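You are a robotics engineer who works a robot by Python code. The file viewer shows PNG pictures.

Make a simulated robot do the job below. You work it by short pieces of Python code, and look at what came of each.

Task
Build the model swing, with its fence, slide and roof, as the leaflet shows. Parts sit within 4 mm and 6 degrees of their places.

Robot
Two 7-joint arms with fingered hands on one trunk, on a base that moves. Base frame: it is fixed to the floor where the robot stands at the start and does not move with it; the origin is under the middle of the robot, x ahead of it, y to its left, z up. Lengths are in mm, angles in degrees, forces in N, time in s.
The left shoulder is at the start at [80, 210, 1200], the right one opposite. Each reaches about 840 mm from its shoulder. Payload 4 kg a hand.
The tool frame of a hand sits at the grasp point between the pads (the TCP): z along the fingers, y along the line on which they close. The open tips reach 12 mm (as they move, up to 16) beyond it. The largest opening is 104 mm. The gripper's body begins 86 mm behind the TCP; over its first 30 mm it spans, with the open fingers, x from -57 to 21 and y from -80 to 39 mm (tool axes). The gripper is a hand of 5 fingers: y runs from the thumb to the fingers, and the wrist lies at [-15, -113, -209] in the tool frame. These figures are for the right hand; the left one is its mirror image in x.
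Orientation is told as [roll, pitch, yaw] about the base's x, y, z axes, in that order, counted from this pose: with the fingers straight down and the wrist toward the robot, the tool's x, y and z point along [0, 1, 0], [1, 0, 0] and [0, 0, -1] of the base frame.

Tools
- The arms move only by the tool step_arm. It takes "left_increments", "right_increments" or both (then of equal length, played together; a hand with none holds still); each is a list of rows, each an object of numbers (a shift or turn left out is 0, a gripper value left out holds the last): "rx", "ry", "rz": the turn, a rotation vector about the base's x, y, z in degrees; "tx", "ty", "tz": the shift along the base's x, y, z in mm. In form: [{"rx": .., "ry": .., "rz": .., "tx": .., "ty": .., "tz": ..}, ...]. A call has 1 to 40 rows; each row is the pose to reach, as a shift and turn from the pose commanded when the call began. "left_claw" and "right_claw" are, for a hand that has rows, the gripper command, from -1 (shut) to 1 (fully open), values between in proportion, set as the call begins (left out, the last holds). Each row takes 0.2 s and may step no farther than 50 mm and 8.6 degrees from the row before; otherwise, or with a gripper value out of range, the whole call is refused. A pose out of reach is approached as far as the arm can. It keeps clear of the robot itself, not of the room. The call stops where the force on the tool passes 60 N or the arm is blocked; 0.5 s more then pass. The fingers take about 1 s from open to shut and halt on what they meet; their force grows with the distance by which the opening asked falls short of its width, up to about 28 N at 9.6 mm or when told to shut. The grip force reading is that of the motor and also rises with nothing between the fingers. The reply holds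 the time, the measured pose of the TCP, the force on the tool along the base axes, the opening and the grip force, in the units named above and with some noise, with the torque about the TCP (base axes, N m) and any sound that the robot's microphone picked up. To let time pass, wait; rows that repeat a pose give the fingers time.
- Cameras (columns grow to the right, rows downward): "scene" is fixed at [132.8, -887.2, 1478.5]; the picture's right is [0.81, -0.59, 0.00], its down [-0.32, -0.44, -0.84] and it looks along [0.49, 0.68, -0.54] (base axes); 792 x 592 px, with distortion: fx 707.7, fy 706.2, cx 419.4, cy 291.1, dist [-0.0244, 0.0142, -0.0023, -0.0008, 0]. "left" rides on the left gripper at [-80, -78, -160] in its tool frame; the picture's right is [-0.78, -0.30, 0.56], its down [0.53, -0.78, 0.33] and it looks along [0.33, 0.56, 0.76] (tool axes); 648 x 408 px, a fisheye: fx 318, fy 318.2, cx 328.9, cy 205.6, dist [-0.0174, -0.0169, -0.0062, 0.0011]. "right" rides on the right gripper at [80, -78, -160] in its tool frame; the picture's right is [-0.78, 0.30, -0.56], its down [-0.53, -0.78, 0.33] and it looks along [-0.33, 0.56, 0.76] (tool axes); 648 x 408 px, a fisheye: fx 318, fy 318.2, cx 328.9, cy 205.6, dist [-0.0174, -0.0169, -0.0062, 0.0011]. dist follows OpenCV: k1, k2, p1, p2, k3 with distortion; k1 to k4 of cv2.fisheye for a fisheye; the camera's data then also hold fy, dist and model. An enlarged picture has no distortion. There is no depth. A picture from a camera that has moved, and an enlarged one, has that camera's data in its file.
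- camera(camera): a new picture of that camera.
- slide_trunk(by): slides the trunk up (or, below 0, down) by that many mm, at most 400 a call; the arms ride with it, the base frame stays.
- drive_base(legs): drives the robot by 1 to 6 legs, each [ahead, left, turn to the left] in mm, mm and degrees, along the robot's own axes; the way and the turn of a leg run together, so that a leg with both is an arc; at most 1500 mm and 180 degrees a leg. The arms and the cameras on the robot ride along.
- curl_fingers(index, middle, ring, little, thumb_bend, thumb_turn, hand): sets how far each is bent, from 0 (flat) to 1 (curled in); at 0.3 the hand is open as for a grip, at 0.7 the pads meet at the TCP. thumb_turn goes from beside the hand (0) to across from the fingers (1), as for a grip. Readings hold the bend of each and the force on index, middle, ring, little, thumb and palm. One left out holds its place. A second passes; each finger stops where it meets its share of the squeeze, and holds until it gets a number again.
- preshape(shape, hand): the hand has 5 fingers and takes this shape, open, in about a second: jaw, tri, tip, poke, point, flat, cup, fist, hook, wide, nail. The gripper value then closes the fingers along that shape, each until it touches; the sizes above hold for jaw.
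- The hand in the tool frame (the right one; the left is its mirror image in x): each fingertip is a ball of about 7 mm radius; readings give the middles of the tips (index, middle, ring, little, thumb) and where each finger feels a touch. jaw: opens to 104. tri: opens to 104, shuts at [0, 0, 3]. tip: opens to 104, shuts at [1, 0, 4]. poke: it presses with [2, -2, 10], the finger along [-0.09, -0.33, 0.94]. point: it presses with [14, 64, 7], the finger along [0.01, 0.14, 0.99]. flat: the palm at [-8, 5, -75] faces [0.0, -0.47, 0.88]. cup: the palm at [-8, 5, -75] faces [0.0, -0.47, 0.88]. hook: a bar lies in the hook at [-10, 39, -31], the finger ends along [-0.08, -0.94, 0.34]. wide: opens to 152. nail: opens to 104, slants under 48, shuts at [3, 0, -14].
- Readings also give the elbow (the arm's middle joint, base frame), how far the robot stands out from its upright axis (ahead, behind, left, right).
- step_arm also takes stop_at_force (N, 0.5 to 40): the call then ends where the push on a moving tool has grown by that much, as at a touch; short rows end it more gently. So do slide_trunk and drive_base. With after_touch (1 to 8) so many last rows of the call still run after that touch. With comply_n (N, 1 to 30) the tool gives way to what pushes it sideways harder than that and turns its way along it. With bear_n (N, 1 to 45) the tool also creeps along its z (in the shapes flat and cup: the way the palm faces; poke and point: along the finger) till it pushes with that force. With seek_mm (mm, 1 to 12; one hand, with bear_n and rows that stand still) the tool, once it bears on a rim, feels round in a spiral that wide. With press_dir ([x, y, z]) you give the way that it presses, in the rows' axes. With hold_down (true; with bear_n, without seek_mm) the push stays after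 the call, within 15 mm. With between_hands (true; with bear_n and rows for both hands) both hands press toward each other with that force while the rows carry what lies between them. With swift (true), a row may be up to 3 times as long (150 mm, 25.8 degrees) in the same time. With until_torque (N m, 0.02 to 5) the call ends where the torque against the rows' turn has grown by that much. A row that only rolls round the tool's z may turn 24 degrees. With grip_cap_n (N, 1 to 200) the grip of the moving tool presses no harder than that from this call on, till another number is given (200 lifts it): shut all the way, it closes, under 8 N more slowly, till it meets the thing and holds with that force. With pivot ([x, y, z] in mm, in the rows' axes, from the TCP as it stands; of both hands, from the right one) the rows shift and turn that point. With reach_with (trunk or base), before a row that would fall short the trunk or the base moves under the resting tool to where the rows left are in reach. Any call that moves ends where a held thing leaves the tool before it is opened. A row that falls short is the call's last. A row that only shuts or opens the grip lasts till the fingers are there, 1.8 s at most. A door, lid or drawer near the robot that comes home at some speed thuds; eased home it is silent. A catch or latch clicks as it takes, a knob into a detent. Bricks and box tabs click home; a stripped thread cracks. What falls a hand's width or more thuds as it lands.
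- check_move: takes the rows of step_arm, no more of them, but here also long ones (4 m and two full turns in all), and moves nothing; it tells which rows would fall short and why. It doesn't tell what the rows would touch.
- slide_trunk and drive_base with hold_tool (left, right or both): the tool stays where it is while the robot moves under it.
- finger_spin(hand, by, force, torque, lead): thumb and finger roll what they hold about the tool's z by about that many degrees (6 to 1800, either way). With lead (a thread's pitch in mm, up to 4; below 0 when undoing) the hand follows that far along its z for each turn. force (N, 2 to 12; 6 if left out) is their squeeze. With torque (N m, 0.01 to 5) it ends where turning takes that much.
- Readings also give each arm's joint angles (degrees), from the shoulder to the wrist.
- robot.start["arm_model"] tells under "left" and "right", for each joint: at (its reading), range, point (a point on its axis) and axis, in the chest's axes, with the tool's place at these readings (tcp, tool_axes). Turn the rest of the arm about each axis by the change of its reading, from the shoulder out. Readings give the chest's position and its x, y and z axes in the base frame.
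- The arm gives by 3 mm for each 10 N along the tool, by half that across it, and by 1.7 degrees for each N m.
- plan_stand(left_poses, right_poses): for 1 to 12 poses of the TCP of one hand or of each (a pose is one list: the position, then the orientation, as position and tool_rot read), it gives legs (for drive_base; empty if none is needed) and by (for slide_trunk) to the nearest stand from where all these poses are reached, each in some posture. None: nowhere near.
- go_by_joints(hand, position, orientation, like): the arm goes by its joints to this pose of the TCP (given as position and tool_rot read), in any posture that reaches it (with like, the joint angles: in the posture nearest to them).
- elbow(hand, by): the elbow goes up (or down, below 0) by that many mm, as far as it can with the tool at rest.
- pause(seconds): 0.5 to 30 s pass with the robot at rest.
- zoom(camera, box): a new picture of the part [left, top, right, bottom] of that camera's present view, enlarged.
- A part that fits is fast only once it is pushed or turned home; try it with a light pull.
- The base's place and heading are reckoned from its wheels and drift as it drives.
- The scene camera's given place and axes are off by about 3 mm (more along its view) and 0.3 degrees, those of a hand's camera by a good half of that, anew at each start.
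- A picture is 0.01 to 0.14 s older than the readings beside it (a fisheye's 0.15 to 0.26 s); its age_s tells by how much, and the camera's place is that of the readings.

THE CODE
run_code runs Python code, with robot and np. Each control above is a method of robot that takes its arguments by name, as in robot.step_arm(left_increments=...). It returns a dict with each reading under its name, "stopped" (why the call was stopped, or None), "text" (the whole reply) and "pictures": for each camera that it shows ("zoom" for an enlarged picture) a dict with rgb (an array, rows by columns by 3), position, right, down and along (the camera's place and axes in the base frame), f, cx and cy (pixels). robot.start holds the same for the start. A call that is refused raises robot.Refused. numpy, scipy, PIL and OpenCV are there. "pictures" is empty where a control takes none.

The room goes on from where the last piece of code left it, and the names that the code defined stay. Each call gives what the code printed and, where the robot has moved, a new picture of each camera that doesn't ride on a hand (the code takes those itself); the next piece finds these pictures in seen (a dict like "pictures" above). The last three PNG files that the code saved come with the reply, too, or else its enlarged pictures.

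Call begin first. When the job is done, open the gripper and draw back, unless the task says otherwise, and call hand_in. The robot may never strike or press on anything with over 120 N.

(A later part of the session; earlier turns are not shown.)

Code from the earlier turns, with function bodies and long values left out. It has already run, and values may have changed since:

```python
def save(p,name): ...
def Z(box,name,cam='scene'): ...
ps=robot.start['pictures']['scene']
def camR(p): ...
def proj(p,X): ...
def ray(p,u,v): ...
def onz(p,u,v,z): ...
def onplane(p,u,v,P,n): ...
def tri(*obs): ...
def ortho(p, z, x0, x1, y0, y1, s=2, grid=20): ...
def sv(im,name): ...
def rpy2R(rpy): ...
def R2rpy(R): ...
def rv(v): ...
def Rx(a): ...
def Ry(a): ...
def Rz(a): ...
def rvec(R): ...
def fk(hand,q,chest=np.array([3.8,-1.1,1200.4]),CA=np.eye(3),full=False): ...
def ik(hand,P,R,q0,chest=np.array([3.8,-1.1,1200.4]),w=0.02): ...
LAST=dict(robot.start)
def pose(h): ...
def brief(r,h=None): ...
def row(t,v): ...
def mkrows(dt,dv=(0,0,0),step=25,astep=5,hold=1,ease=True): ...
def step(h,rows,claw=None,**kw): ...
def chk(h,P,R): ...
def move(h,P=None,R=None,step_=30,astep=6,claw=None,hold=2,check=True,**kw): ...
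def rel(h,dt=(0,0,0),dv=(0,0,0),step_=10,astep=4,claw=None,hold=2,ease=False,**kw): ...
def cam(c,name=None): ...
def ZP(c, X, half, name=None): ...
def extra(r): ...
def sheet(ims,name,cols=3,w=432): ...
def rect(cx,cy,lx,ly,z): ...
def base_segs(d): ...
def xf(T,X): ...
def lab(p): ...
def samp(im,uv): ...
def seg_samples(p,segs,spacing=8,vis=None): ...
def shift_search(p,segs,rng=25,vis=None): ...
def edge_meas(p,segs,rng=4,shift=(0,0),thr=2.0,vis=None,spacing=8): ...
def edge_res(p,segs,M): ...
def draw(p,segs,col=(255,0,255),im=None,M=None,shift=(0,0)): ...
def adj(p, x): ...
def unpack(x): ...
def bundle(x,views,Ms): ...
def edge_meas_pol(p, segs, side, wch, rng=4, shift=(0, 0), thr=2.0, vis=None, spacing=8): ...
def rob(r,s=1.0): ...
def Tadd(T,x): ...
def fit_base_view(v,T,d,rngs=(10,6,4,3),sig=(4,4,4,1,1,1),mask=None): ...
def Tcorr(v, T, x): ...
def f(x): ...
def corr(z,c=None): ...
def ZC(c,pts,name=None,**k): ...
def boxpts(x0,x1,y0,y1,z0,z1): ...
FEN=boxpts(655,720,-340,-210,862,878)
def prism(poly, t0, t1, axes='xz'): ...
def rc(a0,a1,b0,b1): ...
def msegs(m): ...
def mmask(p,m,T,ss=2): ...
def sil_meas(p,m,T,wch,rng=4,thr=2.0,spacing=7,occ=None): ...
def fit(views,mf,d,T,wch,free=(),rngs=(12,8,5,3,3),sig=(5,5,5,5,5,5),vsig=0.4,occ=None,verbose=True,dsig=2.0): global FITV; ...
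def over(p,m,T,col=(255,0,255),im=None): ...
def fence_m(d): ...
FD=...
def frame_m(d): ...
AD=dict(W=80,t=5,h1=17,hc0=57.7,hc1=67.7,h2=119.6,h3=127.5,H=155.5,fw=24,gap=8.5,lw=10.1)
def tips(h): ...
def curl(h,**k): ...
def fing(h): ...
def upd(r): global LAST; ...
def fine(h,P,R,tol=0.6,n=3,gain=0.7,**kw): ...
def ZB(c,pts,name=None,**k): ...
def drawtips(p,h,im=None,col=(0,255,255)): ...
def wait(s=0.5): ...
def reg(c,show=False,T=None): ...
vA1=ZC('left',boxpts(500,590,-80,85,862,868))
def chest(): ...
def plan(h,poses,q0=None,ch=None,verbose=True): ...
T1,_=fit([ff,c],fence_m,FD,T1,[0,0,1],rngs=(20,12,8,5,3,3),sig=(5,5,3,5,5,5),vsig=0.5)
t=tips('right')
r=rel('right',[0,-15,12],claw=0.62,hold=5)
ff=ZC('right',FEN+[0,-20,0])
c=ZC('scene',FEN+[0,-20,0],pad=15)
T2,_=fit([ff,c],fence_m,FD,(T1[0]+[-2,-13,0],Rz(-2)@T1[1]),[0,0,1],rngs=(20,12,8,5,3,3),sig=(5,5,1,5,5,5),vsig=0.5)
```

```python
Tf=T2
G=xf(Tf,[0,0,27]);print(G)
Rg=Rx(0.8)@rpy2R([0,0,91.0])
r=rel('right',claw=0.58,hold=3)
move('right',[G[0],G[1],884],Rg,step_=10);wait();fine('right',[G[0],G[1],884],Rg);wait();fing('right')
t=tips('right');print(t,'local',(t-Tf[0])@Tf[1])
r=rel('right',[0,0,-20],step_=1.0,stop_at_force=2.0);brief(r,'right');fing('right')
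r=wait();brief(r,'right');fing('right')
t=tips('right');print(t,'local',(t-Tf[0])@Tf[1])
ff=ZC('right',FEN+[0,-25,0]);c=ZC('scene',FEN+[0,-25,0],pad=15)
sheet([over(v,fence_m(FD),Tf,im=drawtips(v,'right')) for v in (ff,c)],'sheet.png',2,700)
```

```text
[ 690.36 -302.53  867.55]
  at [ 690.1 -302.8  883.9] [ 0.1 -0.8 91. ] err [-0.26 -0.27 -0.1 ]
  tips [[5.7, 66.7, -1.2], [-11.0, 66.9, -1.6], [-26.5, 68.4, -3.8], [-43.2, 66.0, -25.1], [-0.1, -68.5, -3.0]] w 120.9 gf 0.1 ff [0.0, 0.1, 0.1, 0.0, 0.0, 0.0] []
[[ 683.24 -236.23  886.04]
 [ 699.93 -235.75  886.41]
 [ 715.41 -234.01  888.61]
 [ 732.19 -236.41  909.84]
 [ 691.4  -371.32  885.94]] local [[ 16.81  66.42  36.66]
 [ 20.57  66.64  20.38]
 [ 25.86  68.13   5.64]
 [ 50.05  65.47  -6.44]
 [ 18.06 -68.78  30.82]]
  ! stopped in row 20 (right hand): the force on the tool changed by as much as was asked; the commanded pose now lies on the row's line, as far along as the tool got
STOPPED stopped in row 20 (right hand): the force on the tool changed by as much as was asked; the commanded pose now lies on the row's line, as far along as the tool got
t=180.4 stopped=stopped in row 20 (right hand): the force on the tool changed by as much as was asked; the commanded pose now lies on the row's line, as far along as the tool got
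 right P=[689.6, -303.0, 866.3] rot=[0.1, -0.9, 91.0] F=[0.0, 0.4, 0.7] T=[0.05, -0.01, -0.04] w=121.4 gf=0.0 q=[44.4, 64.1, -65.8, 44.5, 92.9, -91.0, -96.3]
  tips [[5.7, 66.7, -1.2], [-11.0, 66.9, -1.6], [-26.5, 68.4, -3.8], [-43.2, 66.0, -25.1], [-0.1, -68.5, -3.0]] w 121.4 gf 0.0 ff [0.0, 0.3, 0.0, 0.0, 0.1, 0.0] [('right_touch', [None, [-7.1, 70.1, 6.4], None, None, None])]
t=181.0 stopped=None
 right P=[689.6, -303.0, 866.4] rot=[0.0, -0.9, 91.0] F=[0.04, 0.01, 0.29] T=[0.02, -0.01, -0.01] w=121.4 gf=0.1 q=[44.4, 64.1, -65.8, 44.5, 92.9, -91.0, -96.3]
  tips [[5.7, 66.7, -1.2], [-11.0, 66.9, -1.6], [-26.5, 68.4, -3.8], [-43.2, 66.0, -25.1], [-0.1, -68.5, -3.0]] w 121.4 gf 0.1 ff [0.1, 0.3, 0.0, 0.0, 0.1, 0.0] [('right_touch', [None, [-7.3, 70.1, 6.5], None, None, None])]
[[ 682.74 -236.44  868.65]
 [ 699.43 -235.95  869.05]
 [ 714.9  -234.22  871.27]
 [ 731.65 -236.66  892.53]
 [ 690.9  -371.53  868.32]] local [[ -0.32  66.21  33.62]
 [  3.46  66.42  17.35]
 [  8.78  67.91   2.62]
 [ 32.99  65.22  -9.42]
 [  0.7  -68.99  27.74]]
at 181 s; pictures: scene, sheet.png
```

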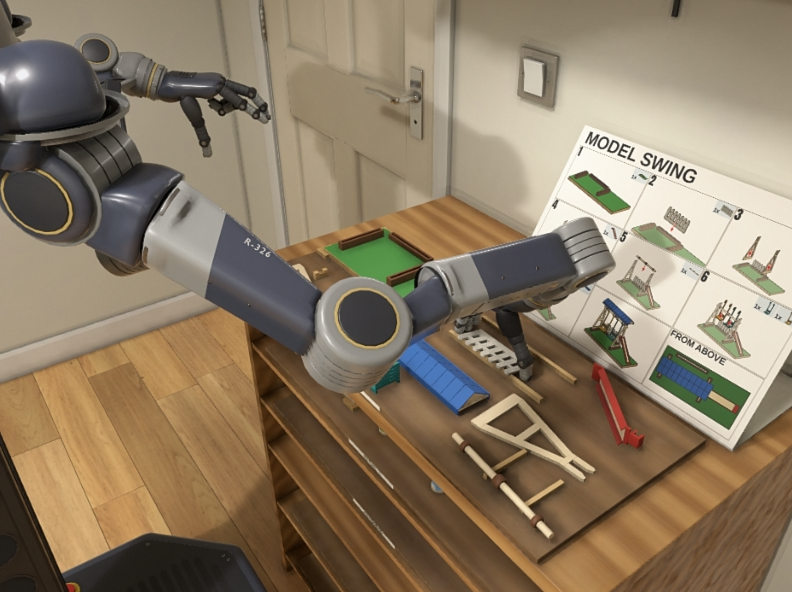

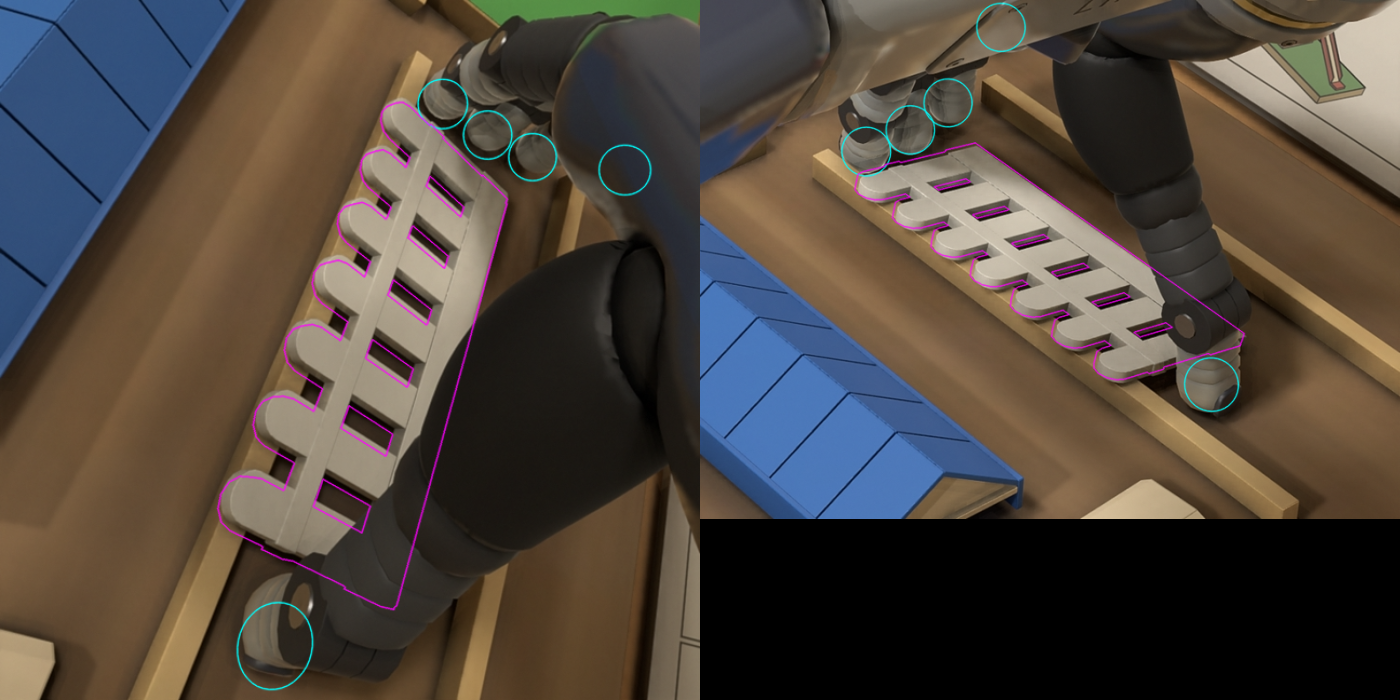

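```python
Z0=row([0,0,0],[0,0,0])
r=step('right',[Z0]*8,claw=0.2,grip_cap_n=8,bear_n=2);brief(r,'right');fing('right')
r=wait();brief(r,'right');fing('right')
ff=ZC('right',FEN+[0,-25,0]);c=ZC('scene',FEN+[0,-25,0],pad=15)
T2,_=fit([ff,c],fence_m,FD,Tf,[0,0,1],rngs=(20,12,8,5,3,3),sig=(5,5,3,5,5,5),vsig=0.5)
sheet([over(v,fence_m(FD),T2,im=drawtips(v,'right')) for v in FITV],'sheet.png',2,700)
t=tips('right');print(t,'local',(t-T2[0])@T2[1])
```

```text
t=183.4 stopped=None
 right P=[690.5, -302.8, 870.7] rot=[0.1, -1.0, 90.9] F=[0.78, -0.86, 2.84] T=[0.12, 0.03, 0.0] w=98.4 gf=8.1 q=[44.6, 64.3, -65.6, 45.0, 93.0, -91.3, -95.9]
  tips [[5.7, 61.9, 0.4], [-11.2, 62.5, 2.5], [-26.2, 55.9, 0.2], [-42.2, 54.1, -17.0], [-0.2, -58.2, 1.7]] w 98.4 gf 8.1 ff [6.9, 1.6, 0.0, 0.1, 9.2, 0.1] [('right_touch', [[6.9, 57.1, 0.7], [-10.2, 56.1, 3.7], None, None, [0.7, -52.8, 1.0]])]
t=183.9 stopped=None
 right P=[689.8, -301.0, 870.8] rot=[0.2, -1.0, 90.9] F=[0.66, 0.34, 2.72] T=[0.15, 0.03, -0.08] w=99.1 gf=7.6 q=[44.6, 64.3, -65.6, 45.1, 93.0, -91.3, -95.8]
  tips [[5.2, 61.2, 2.1], [-11.5, 60.8, 2.4], [-26.2, 55.9, 0.2], [-42.2, 54.1, -17.0], [0.3, -60.4, 1.1]] w 99.1 gf 7.6 ff [7.4, 1.2, 0.0, 0.0, 8.2, 0.0] [('right_touch', [[6.2, 56.1, 0.4], [-10.2, 55.2, 3.5], None, None, [1.6, -54.3, -0.2]])]
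pos [ 714.71 -299.66  862.45] rpy [ -0.35 -77.84   1.12] {}
  n,res [(225, 0.15), (227, 0.19)] vs [[0.6, -0.8, -0.4], [-0.5, 0.8, 0.4]]
[[ 683.63 -239.86  869.79]
 [ 700.33 -239.99  869.42]
 [ 715.12 -244.7   871.48]
 [ 731.21 -246.55  888.59]
 [ 690.44 -361.37  868.65]] local [[  0.87  60.2   31.15]
 [  4.03  59.85  14.74]
 [  9.14  54.94   0.79]
 [ 29.25  52.85 -11.31]
 [  0.69 -61.38  25.82]]
at 184 s; pictures: scene, sheet.png
```

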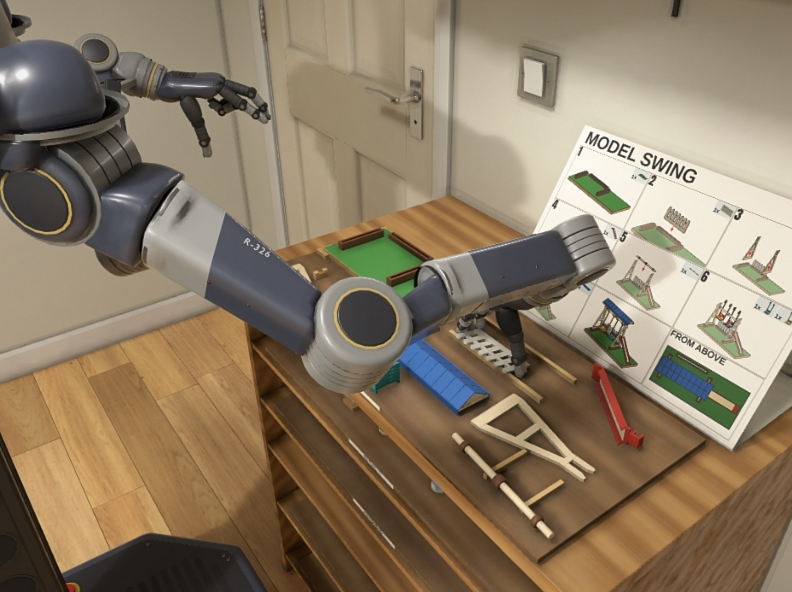

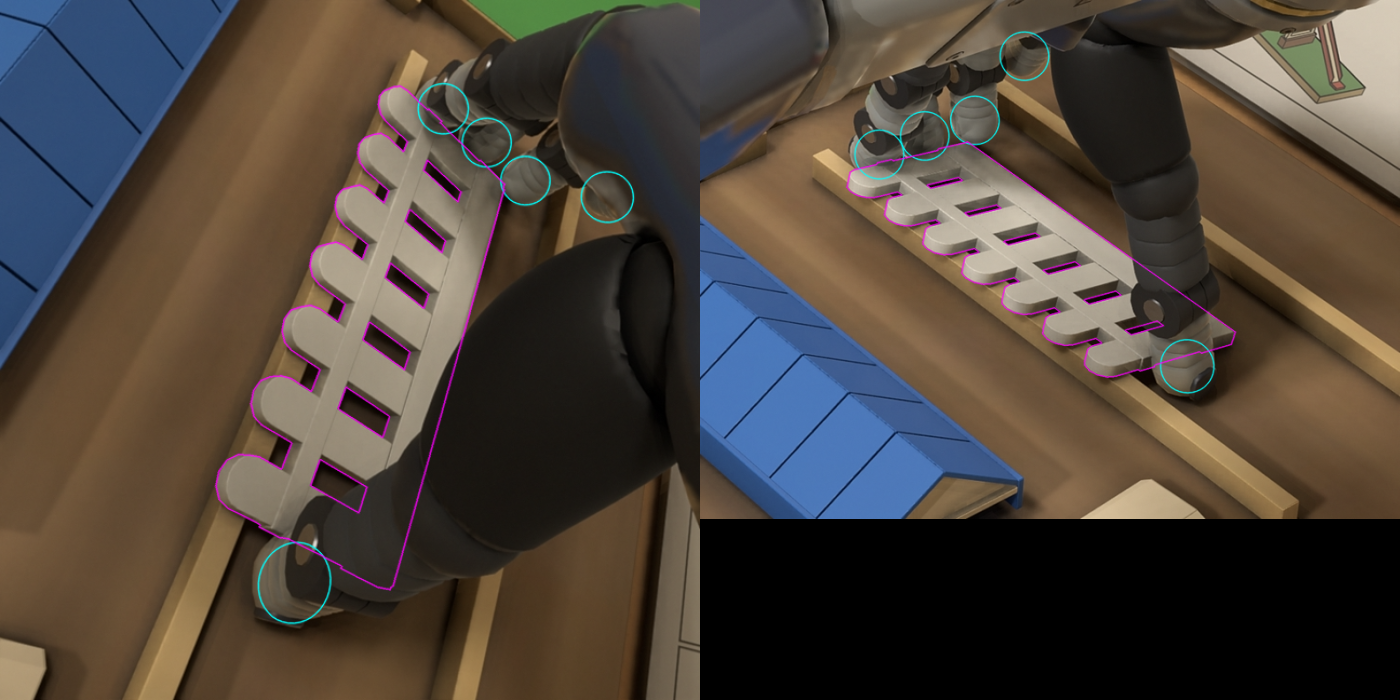

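```python
def Tinv(T): return (-T[1].T@T[0],T[1].T)
def Tmul(A,B): return (A[0]+A[1]@B[0],A[1]@B[1])
def mpts(m,T): return xf(T,np.concatenate([V for V,E in m]))
GR=Tmul(Tinv(pose('right')),T2)
r=rel('right',[0,0,12],step_=2,hold=2);brief(r,'right');fing('right')
if not r['stopped']:
    r=rel('right',[0,0,50],step_=8,hold=3);brief(r,'right');fing('right');wait()
T2=Tmul(pose('right'),GR)
ff=ZC('right',mpts(fence_m(FD),T2));c=ZC('scene',mpts(fence_m(FD),T2),pad=15)
T2,_=fit([ff],fence_m,FD,T2,[0,0,1],rngs=(20,12,8,5,3,3),sig=(3,3,3,5,5,5),vsig=0.01)
sheet([over(v,fence_m(FD),T2,im=drawtips(v,'right')) for v in (ff,c)],'sheet.png',2,700)
t=tips('right');print('local',(t-T2[0])@T2[1])
```

```text
t=186.1 stopped=None
 right P=[690.1, -301.6, 882.2] rot=[0.2, -1.0, 90.9] F=[0.96, -1.06, 2.54] T=[0.08, -0.01, -0.02] w=88.6 gf=0.1 q=[45.0, 65.0, -65.0, 46.4, 93.1, -92.4, -94.5]
  tips [[6.5, 47.8, 3.6], [-11.0, 52.1, 3.8], [-26.9, 47.6, 0.5], [-41.5, 47.3, -14.0], [-0.4, -48.7, 3.5]] w 88.6 gf 0.1 ff [1.5, 0.0, 0.0, 0.0, 0.0, 0.0] [('right_touch', [[9.8, 52.6, 10.8], None, None, None, None])]
  ! stopped in row 1 (right hand): the held thing left the tool; the commanded pose is now the measured one
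STOPPED stopped in row 1 (right hand): the held thing left the tool; the commanded pose is now the measured one
t=186.8 stopped=stopped in row 1 (right hand): the held thing left the tool; the commanded pose is now the measured one
 right P=[690.3, -301.7, 882.0] rot=[0.1, -0.8, 90.9] F=[-1.2, -0.5, 0.0] T=[0.03, -0.01, -0.04] w=91.6 gf=0.0 q=[45.0, 65.0, -65.0, 46.5, 92.9, -92.4, -94.4]
  tips [[6.2, 53.1, 4.0], [-11.0, 52.1, 3.8], [-26.9, 52.7, -0.2], [-42.6, 52.4, -16.4], [-0.6, -52.8, 3.3]] w 91.6 gf 0.0 ff [0.0, 0.1, 0.0, 0.0, 0.0, 0.0] []
pos [ 714.2  -297.59  872.95] rpy [ 15.23 -77.91 -12.15] {}
  n,res [(77, 0.95)] vs [[0.0, -0.0, 0.0]]
local [[ -2.82  50.61  28.58]
 [  0.89  49.06  11.82]
 [  8.    49.31  -2.96]
 [ 27.05  49.17 -15.06]
 [  2.81 -55.34  26.3 ]]
at 187 s; pictures: scene, sheet.png
```

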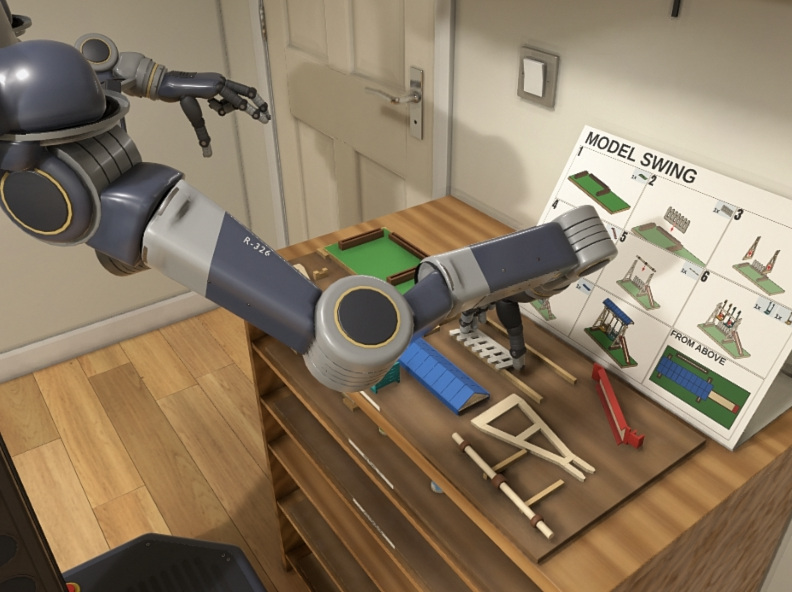

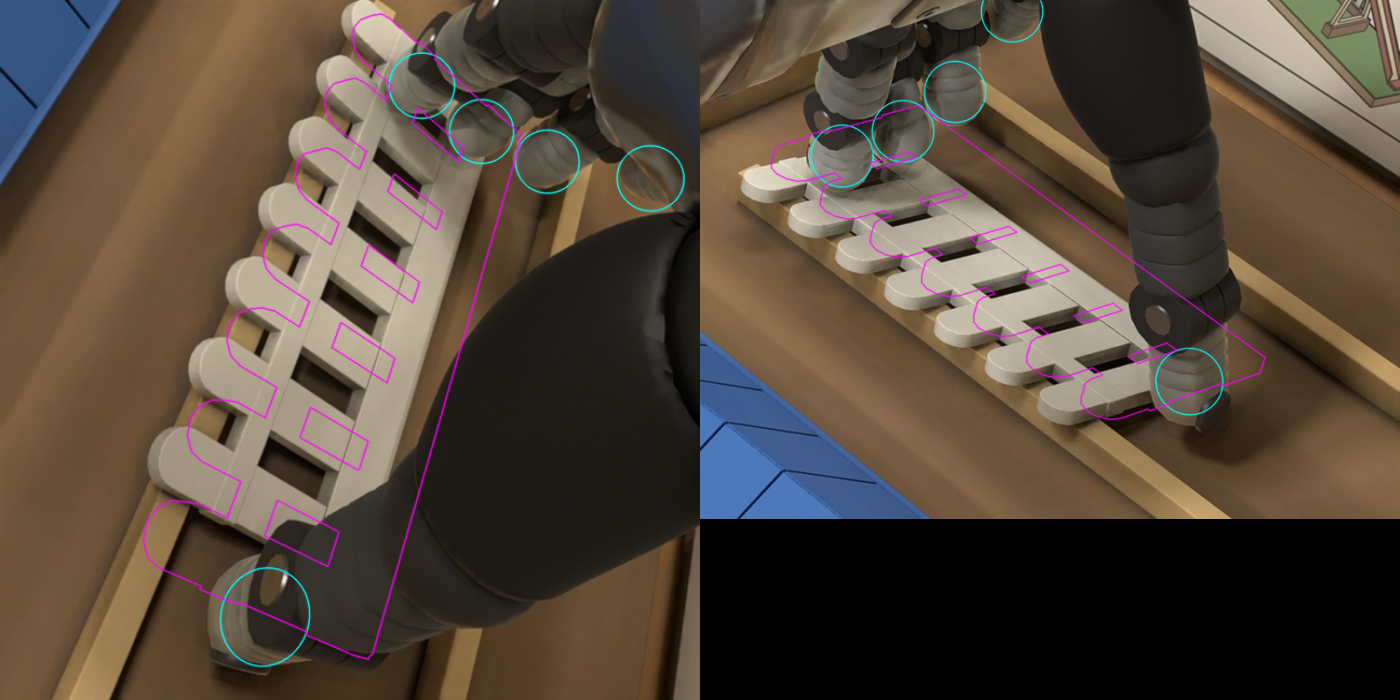

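```python
r=rel('right',[0,0,30],step_=6,hold=1)
r=move('right',[640,-250,1000],rpy2R([0,0,30]))
r=upd(robot.preshape(shape='nail',hand='right'))
ims=[]
for cl in (0.2,0.0,-0.15,-0.5):
    r=rel('right',claw=cl,hold=6,grip_cap_n=200);fing('right')
    c=ZC('scene',tips('right')[[0,4]],pad=25);ims.append(drawtips(c,'right'))
r=upd(robot.preshape(shape='tri',hand='right'))
for cl in (0.0,-0.5):
    r=rel('right',claw=cl,hold=6);fing('right')
    c=ZC('scene',tips('right')[[0,4]],pad=25);ims.append(drawtips(c,'right'))
sheet(ims,'sheet.png',3,560)
```

```text
tips [[-0.3, 37.9, -2.3], [-9.2, -2.9, -47.0], [-24.7, -6.7, -54.7], [-36.3, -8.2, -61.7], [-0.3, -38.3, -3.5]] w 62.8 gf 0.1 ff [0.1, 0.0, 0.1, 0.0, 0.1, 0.0] []
  tips [[-0.4, 33.5, -11.6], [-8.2, -4.2, -46.7], [-24.7, -6.7, -54.7], [-37.1, -8.6, -62.2], [-0.6, -33.2, -11.6]] w 52.4 gf 0.1 ff [0.0, 0.1, 0.1, 0.0, 0.0, 0.0] []
  tips [[0.7, 30.1, -13.9], [-8.2, -4.2, -46.7], [-24.7, -6.7, -54.7], [-36.0, -8.2, -62.5], [0.8, -30.7, -15.0]] w 44.3 gf 0.0 ff [0.0, 0.0, 0.0, 0.0, 0.0, 0.0] []
  tips [[2.2, 19.4, -12.8], [-8.2, -4.2, -46.7], [-24.7, -6.7, -54.7], [-35.2, -8.3, -61.0], [2.1, -21.0, -15.7]] w 25.5 gf 0.0 ff [0.0, 0.0, 0.1, 0.0, 0.1, 0.0] []
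  tips [[8.7, 33.5, 4.2], [-7.6, 33.1, 3.7], [-25.2, -7.2, -56.0], [-36.5, -8.4, -62.4], [0.3, -34.2, 3.0]] w 51.6 gf 0.1 ff [0.0, 0.0, 0.0, 0.0, 0.0, 0.0] []
  tips [[9.2, 20.3, 4.1], [-8.8, 20.4, 4.1], [-25.5, -7.0, -54.6], [-35.7, -7.8, -62.2], [-0.3, -21.8, 3.0]] w 25.9 gf 0.1 ff [0.0, 0.0, 0.0, 0.0, 0.1, 0.0] []
at 207 s; pictures: scene, sheet.png
```

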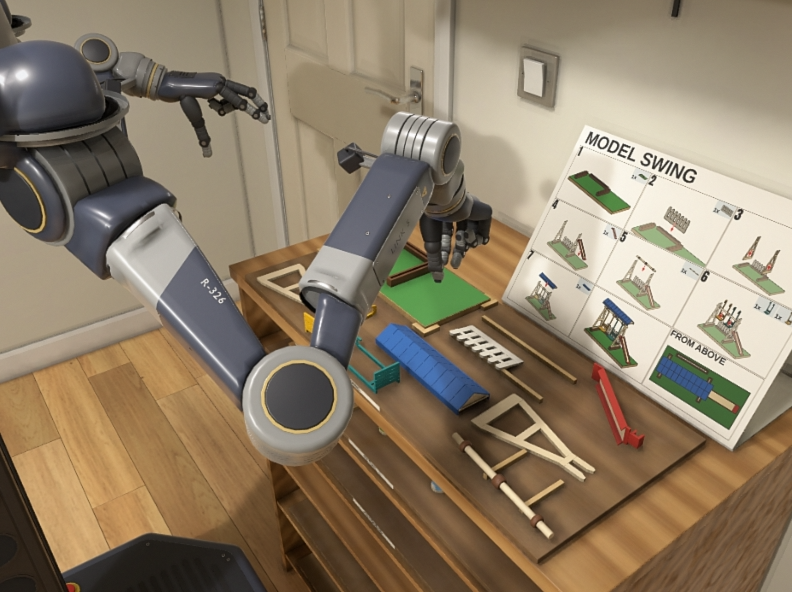

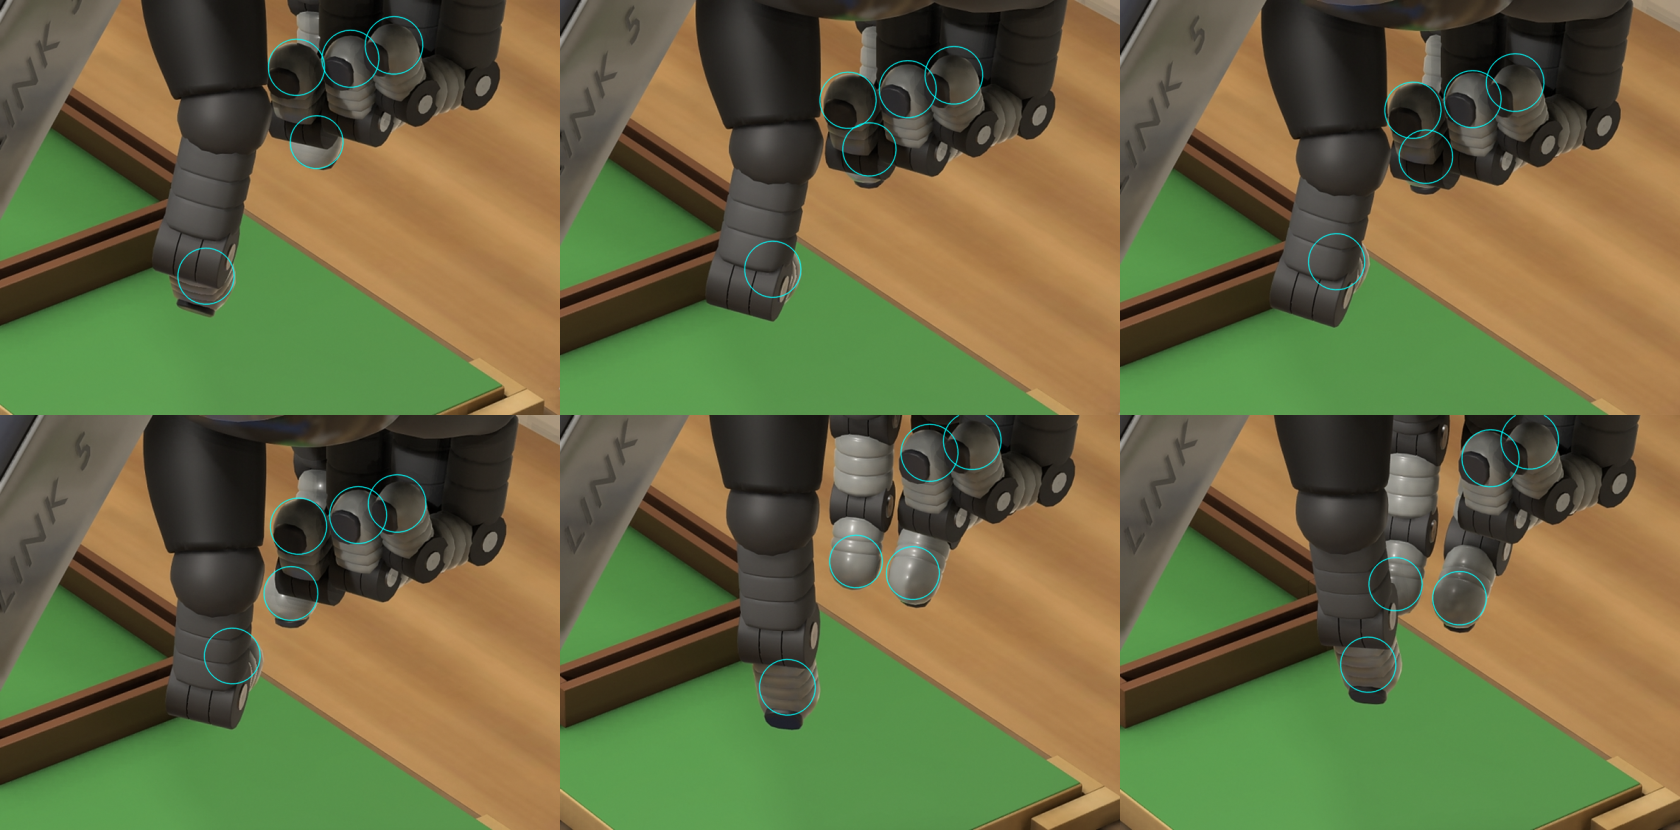

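```python
P=np.array([660,-330,1010.]);dv=P-np.array(ps['position']);dv/=np.linalg.norm(dv)
ty=np.cross(dv,[0,0,1]);ty/=np.linalg.norm(ty);R=np.array([dv,ty,np.cross(dv,ty)]).T;print(R2rpy(R))
plan('right',[(P,R)])
r=move('right',P,R);brief(r,'right')
ims=[]
for sh,cls in (('tri',(0.0,-0.5,-0.9)),('nail',(0.2,0.0,-0.15,-0.5,-0.8))):
    r=upd(robot.preshape(shape=sh,hand='right'))
    for cl in cls:
        r=rel('right',claw=cl,hold=6);fing('right')
        c=ZC('scene',xf(pose('right'),boxpts(0,0,-50,50,-50,15)),pad=2,minhalf=40);ims.append(drawtips(c,'right'))
sheet(ims,'sheet.png',3,560)
```

```text
[-31.41   0.   -43.42]
right [ 660. -330. 1010.] err 0.0 path 0.0 q [  38.   84.  -88.   84.   42. -115.   68.] margin 0.0 elbow [ 448. -410. 1187.] wrist [ 644. -182. 1196.]
t=212.0 stopped=None
 right P=[659.9, -330.3, 1009.3] rot=[-31.6, -0.2, -43.6] F=[0.19, 0.11, -0.01] T=[0.02, -0.01, -0.01] w=25.9 gf=0.1 q=[38.3, 84.9, -88.8, 84.9, 42.7, -115.3, 69.1]
  tips [[9.2, 33.2, 3.9], [-9.1, 33.3, 4.3], [-25.5, -7.0, -54.6], [-35.9, -8.1, -61.3], [-0.7, -35.1, 3.0]] w 51.7 gf 0.0 ff [0.1, 0.1, 0.0, 0.0, 0.1, 0.0] []
  tips [[8.7, 20.2, 4.5], [-9.9, 19.9, 3.0], [-25.5, -7.0, -54.6], [-35.5, -7.9, -62.0], [-0.3, -20.4, 3.0]] w 23.8 gf 0.1 ff [0.0, 0.1, 0.0, 0.0, 0.1, 0.0] []
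  tips [[9.2, 9.9, 3.8], [-8.5, 10.0, 3.8], [-25.5, -7.0, -54.6], [-36.1, -8.3, -61.5], [0.7, -11.1, 2.3]] w 6.2 gf 0.0 ff [0.1, 0.0, 0.1, 0.0, 0.1, 0.1] []
  tips [[0.2, 38.0, -2.9], [-9.3, -4.2, -47.3], [-25.5, -7.0, -54.6], [-36.1, -8.3, -61.5], [0.3, -39.1, -3.5]] w 62.3 gf 0.0 ff [0.1, 0.0, 0.0, 0.0, 0.0, 0.0] []
  tips [[-0.3, 32.8, -10.8], [-9.3, -4.2, -47.3], [-25.5, -7.0, -54.6], [-35.8, -8.3, -62.3], [1.4, -34.1, -11.8]] w 52.4 gf 0.0 ff [0.0, 0.1, 0.0, 0.1, 0.1, 0.1] []
  tips [[0.6, 28.9, -12.6], [-9.3, -4.2, -47.3], [-25.5, -7.0, -54.6], [-37.4, -7.6, -61.8], [1.4, -30.4, -15.9]] w 43.0 gf 0.0 ff [0.0, 0.1, 0.0, 0.0, 0.0, 0.0] []
  tips [[3.2, 20.0, -14.2], [-9.3, -4.2, -47.3], [-25.5, -7.0, -54.6], [-36.0, -7.4, -61.8], [3.1, -20.7, -14.6]] w 24.7 gf 0.1 ff [0.0, 0.1, 0.0, 0.0, 0.0, 0.0] []
  tips [[2.9, 13.6, -13.3], [-9.3, -4.2, -47.3], [-25.5, -7.0, -54.6], [-37.5, -8.7, -61.4], [2.3, -13.5, -15.0]] w 10.6 gf 0.1 ff [0.0, 0.1, 0.0, 0.0, 0.0, 0.1] []
at 232 s; pictures: scene, sheet.png
```

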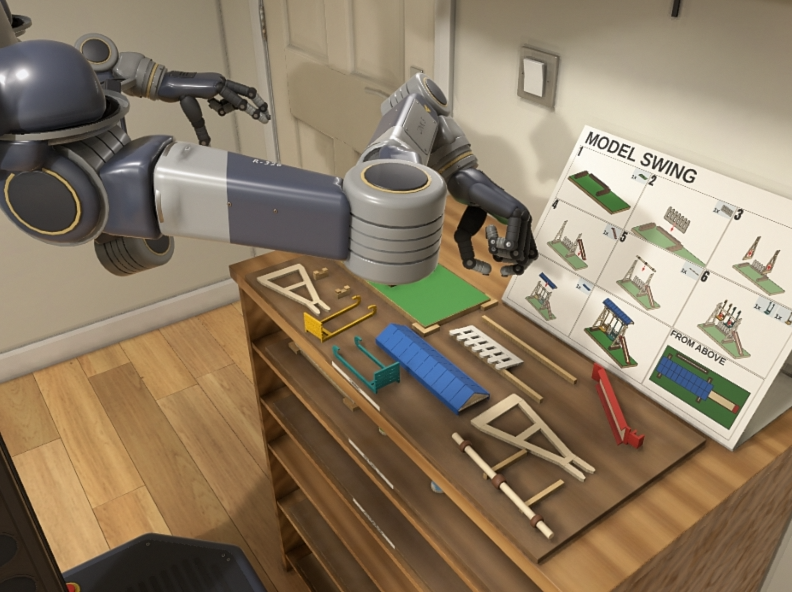

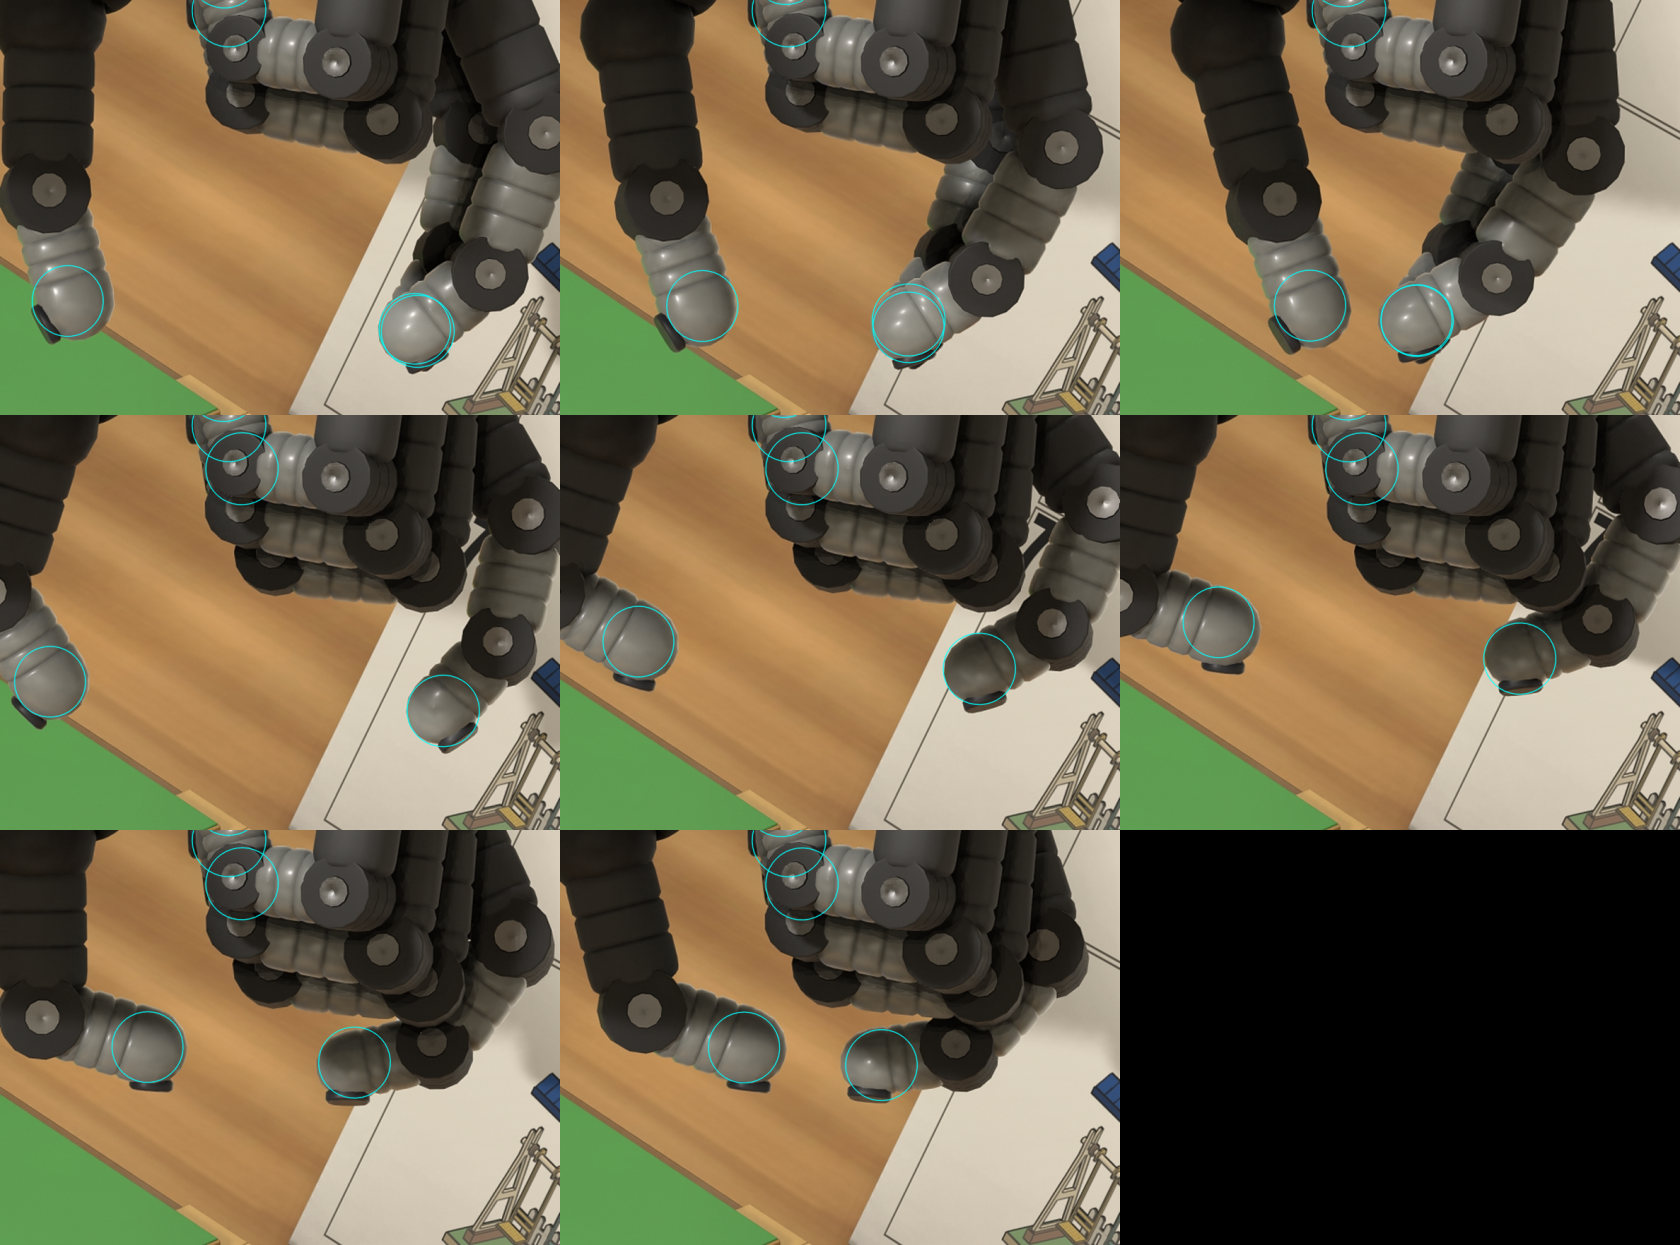

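```python
r=move('right',[600,-400,1060],rpy2R([10,-10,10]));
r=upd(robot.elbow(hand='right',by=-120));brief(r,'right')
r=move('left',[600,120,980],rpy2R([0,0,0]));wait();brief(r,'left')
FRA=boxpts(500,590,-80,85,862,868)
a1=ZC('left',FRA);a2=ZC('scene',FRA)
TA,_=fit([a1,a2,vA1],frame_m,AD,(np.array([545,80,863.5]),Rz(0)@Rx(90)),[0,0,1],rngs=(20,12,8,5,3,3))
sheet([over(v,frame_m(AD),TA) for v in FITV],'sheet.png',3,560)
```

```text
t=237.6 stopped=None
 right P=[598.9, -400.3, 1059.9] rot=[9.9, -9.6, 9.7] F=[-0.1, -0.8, 0.3] T=[0.01, -0.03, 0.04] w=10.6 gf=0.0 q=[57.8, 44.4, -12.6, 100.3, 55.4, -107.5, -18.8]
t=240.2 stopped=None
 left P=[599.8, 118.9, 980.2] rot=[0.0, -0.1, -0.2] F=[-0.27, -0.1, -0.29] T=[0.05, -0.02, 0.0] w=99.9 gf=0.1 q=[-42.3, 27.4, 30.8, 119.1, -20.0, -104.0, -2.1]
pos [545.96  82.9  863.62] rpy [90.22  0.03  0.55] {}
  n,res [(301, 0.42), (183, 0.35), (319, 0.46)] vs [[0.4, -0.0, -0.0], [0.1, -0.1, -0.1], [-0.6, 0.1, 0.1]]
at 241 s; pictures: scene, sheet.png
```

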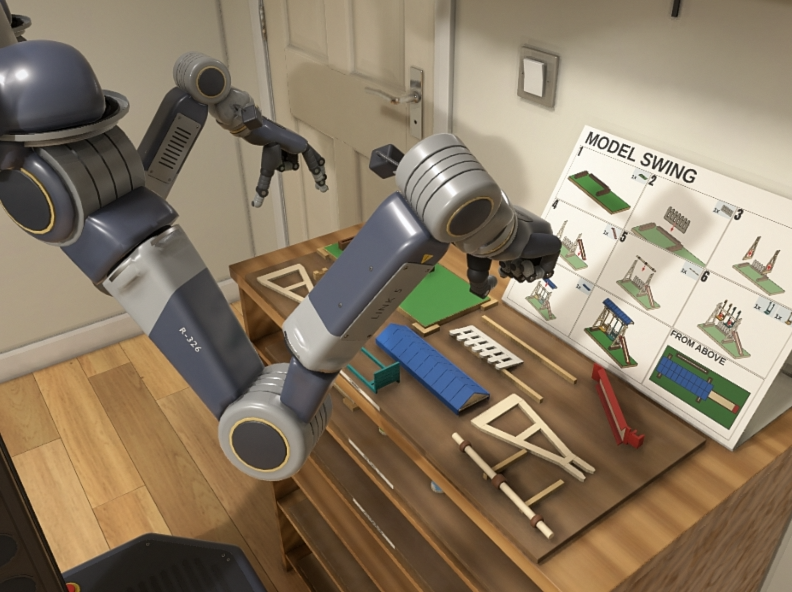

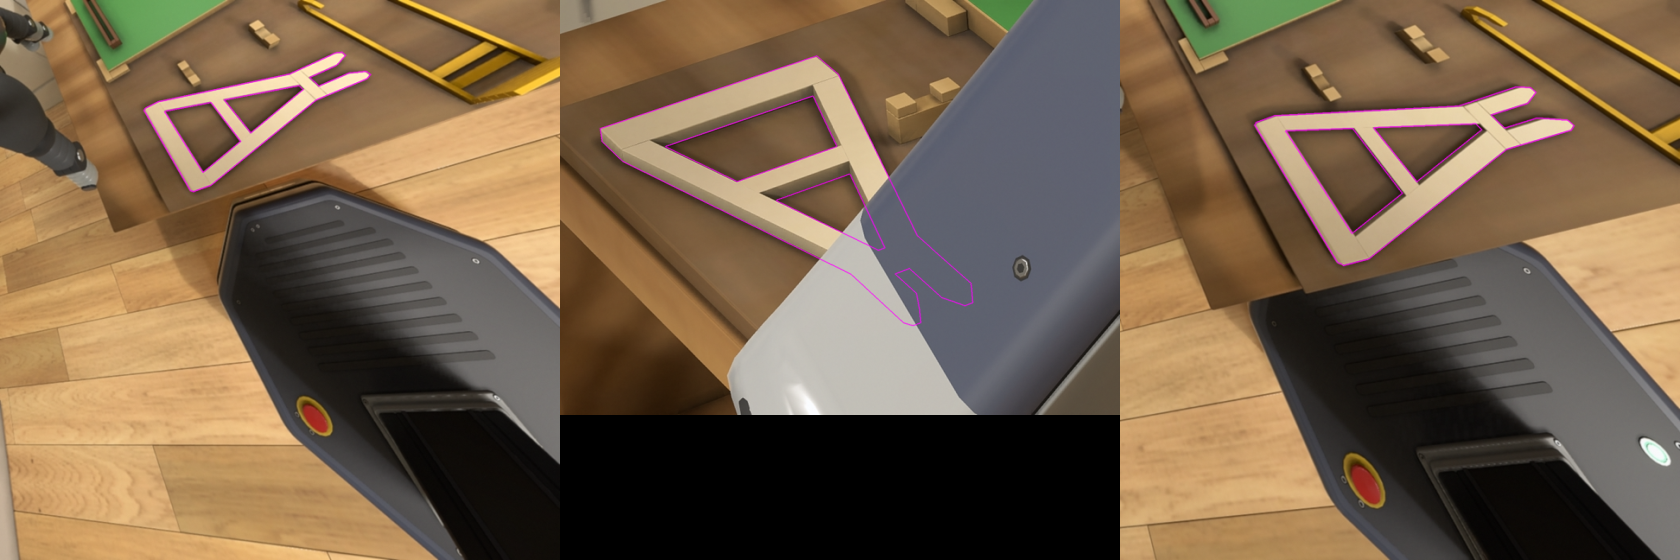

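```python
def claw_for(w): return w/52.0-1
def touchdown(h,dz=-20,f=2.0,st=1.0):
    r=rel(h,[0,0,dz],step_=st,stop_at_force=f);return r
def show(views,m,T,hands=('left','right'),name='sheet.png',w=None):
    ims=[]
    for v in views:
        im=np.ascontiguousarray(v['rgb'].copy())
        if 'tips' in v:
            for h in hands: im=drawtips(v,h,im)
        ims.append(over(v,m,T,im=im) if m else im)
    n=len(ims);sheet(ims,name,min(n,3),w or (700 if n<3 else 560))
G=xf(TA,[0,0,137]);Rg=rpy2R([0,0,0.5])
r=upd(robot.preshape(shape='tri',hand='left'))
move('left',[G[0],G[1],920],Rg,claw=claw_for(34));brief(LAST,'left');print(LAST['left_elbow'])
move('left',[G[0],G[1],886],Rg,step_=10);wait();fine('left',[G[0],G[1],886],Rg);wait();fing('left')
a1=ZC('left',xf(TA,boxpts(-40,40,0,0,60,160)));T1,_=fit([a1],frame_m,AD,TA,[0,0,1],sig=(3,3,.5,.3,.3,1),vsig=0.01)
t=tips('left');print('local',(t-T1[0])@T1[1]);show([a1],frame_m(AD),T1,('left',))
```

```text
pose error [ 2.04 -0.41 -1.8 ] [ 0.  -0.2  0.3]
t=244.3 stopped=None
 left P=[549.3, -54.5, 918.2] rot=[0.0, -0.2, 0.8] F=[-0.33, 0.21, -0.25] T=[0.01, 0.02, 0.0] w=34.8 gf=0.0 q=[-66.5, 23.0, 19.6, 104.9, -34.2, -96.7, 34.2]
[260.7, 116.1, 936.0]
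  at [546.9 -53.6 885.8] [-0.3  0.4  0.3] err [-0.36  0.49 -0.2 ]
  tips [[-9.0, 24.6, 4.0], [9.6, 24.0, 3.2], [25.0, -6.7, -55.2], [36.2, -8.2, -62.4], [0.3, -25.0, 2.3]] w 34.8 gf 0.1 ff [0.1, 0.0, 0.0, 0.0, 0.0, 0.0] []
pos [545.65  83.44 863.2 ] rpy [90.43 -0.07  0.68] {}
  n,res [(126, 0.48)] vs [[0.0, -0.0, 0.0]]
local [[ 24.07  19.44 146.09]
 [ 23.6   20.01 127.48]
 [ -6.51  78.46 111.13]
 [ -7.88  85.53  99.83]
 [-25.45  21.43 136.44]]
at 250 s; pictures: scene, sheet.png
```

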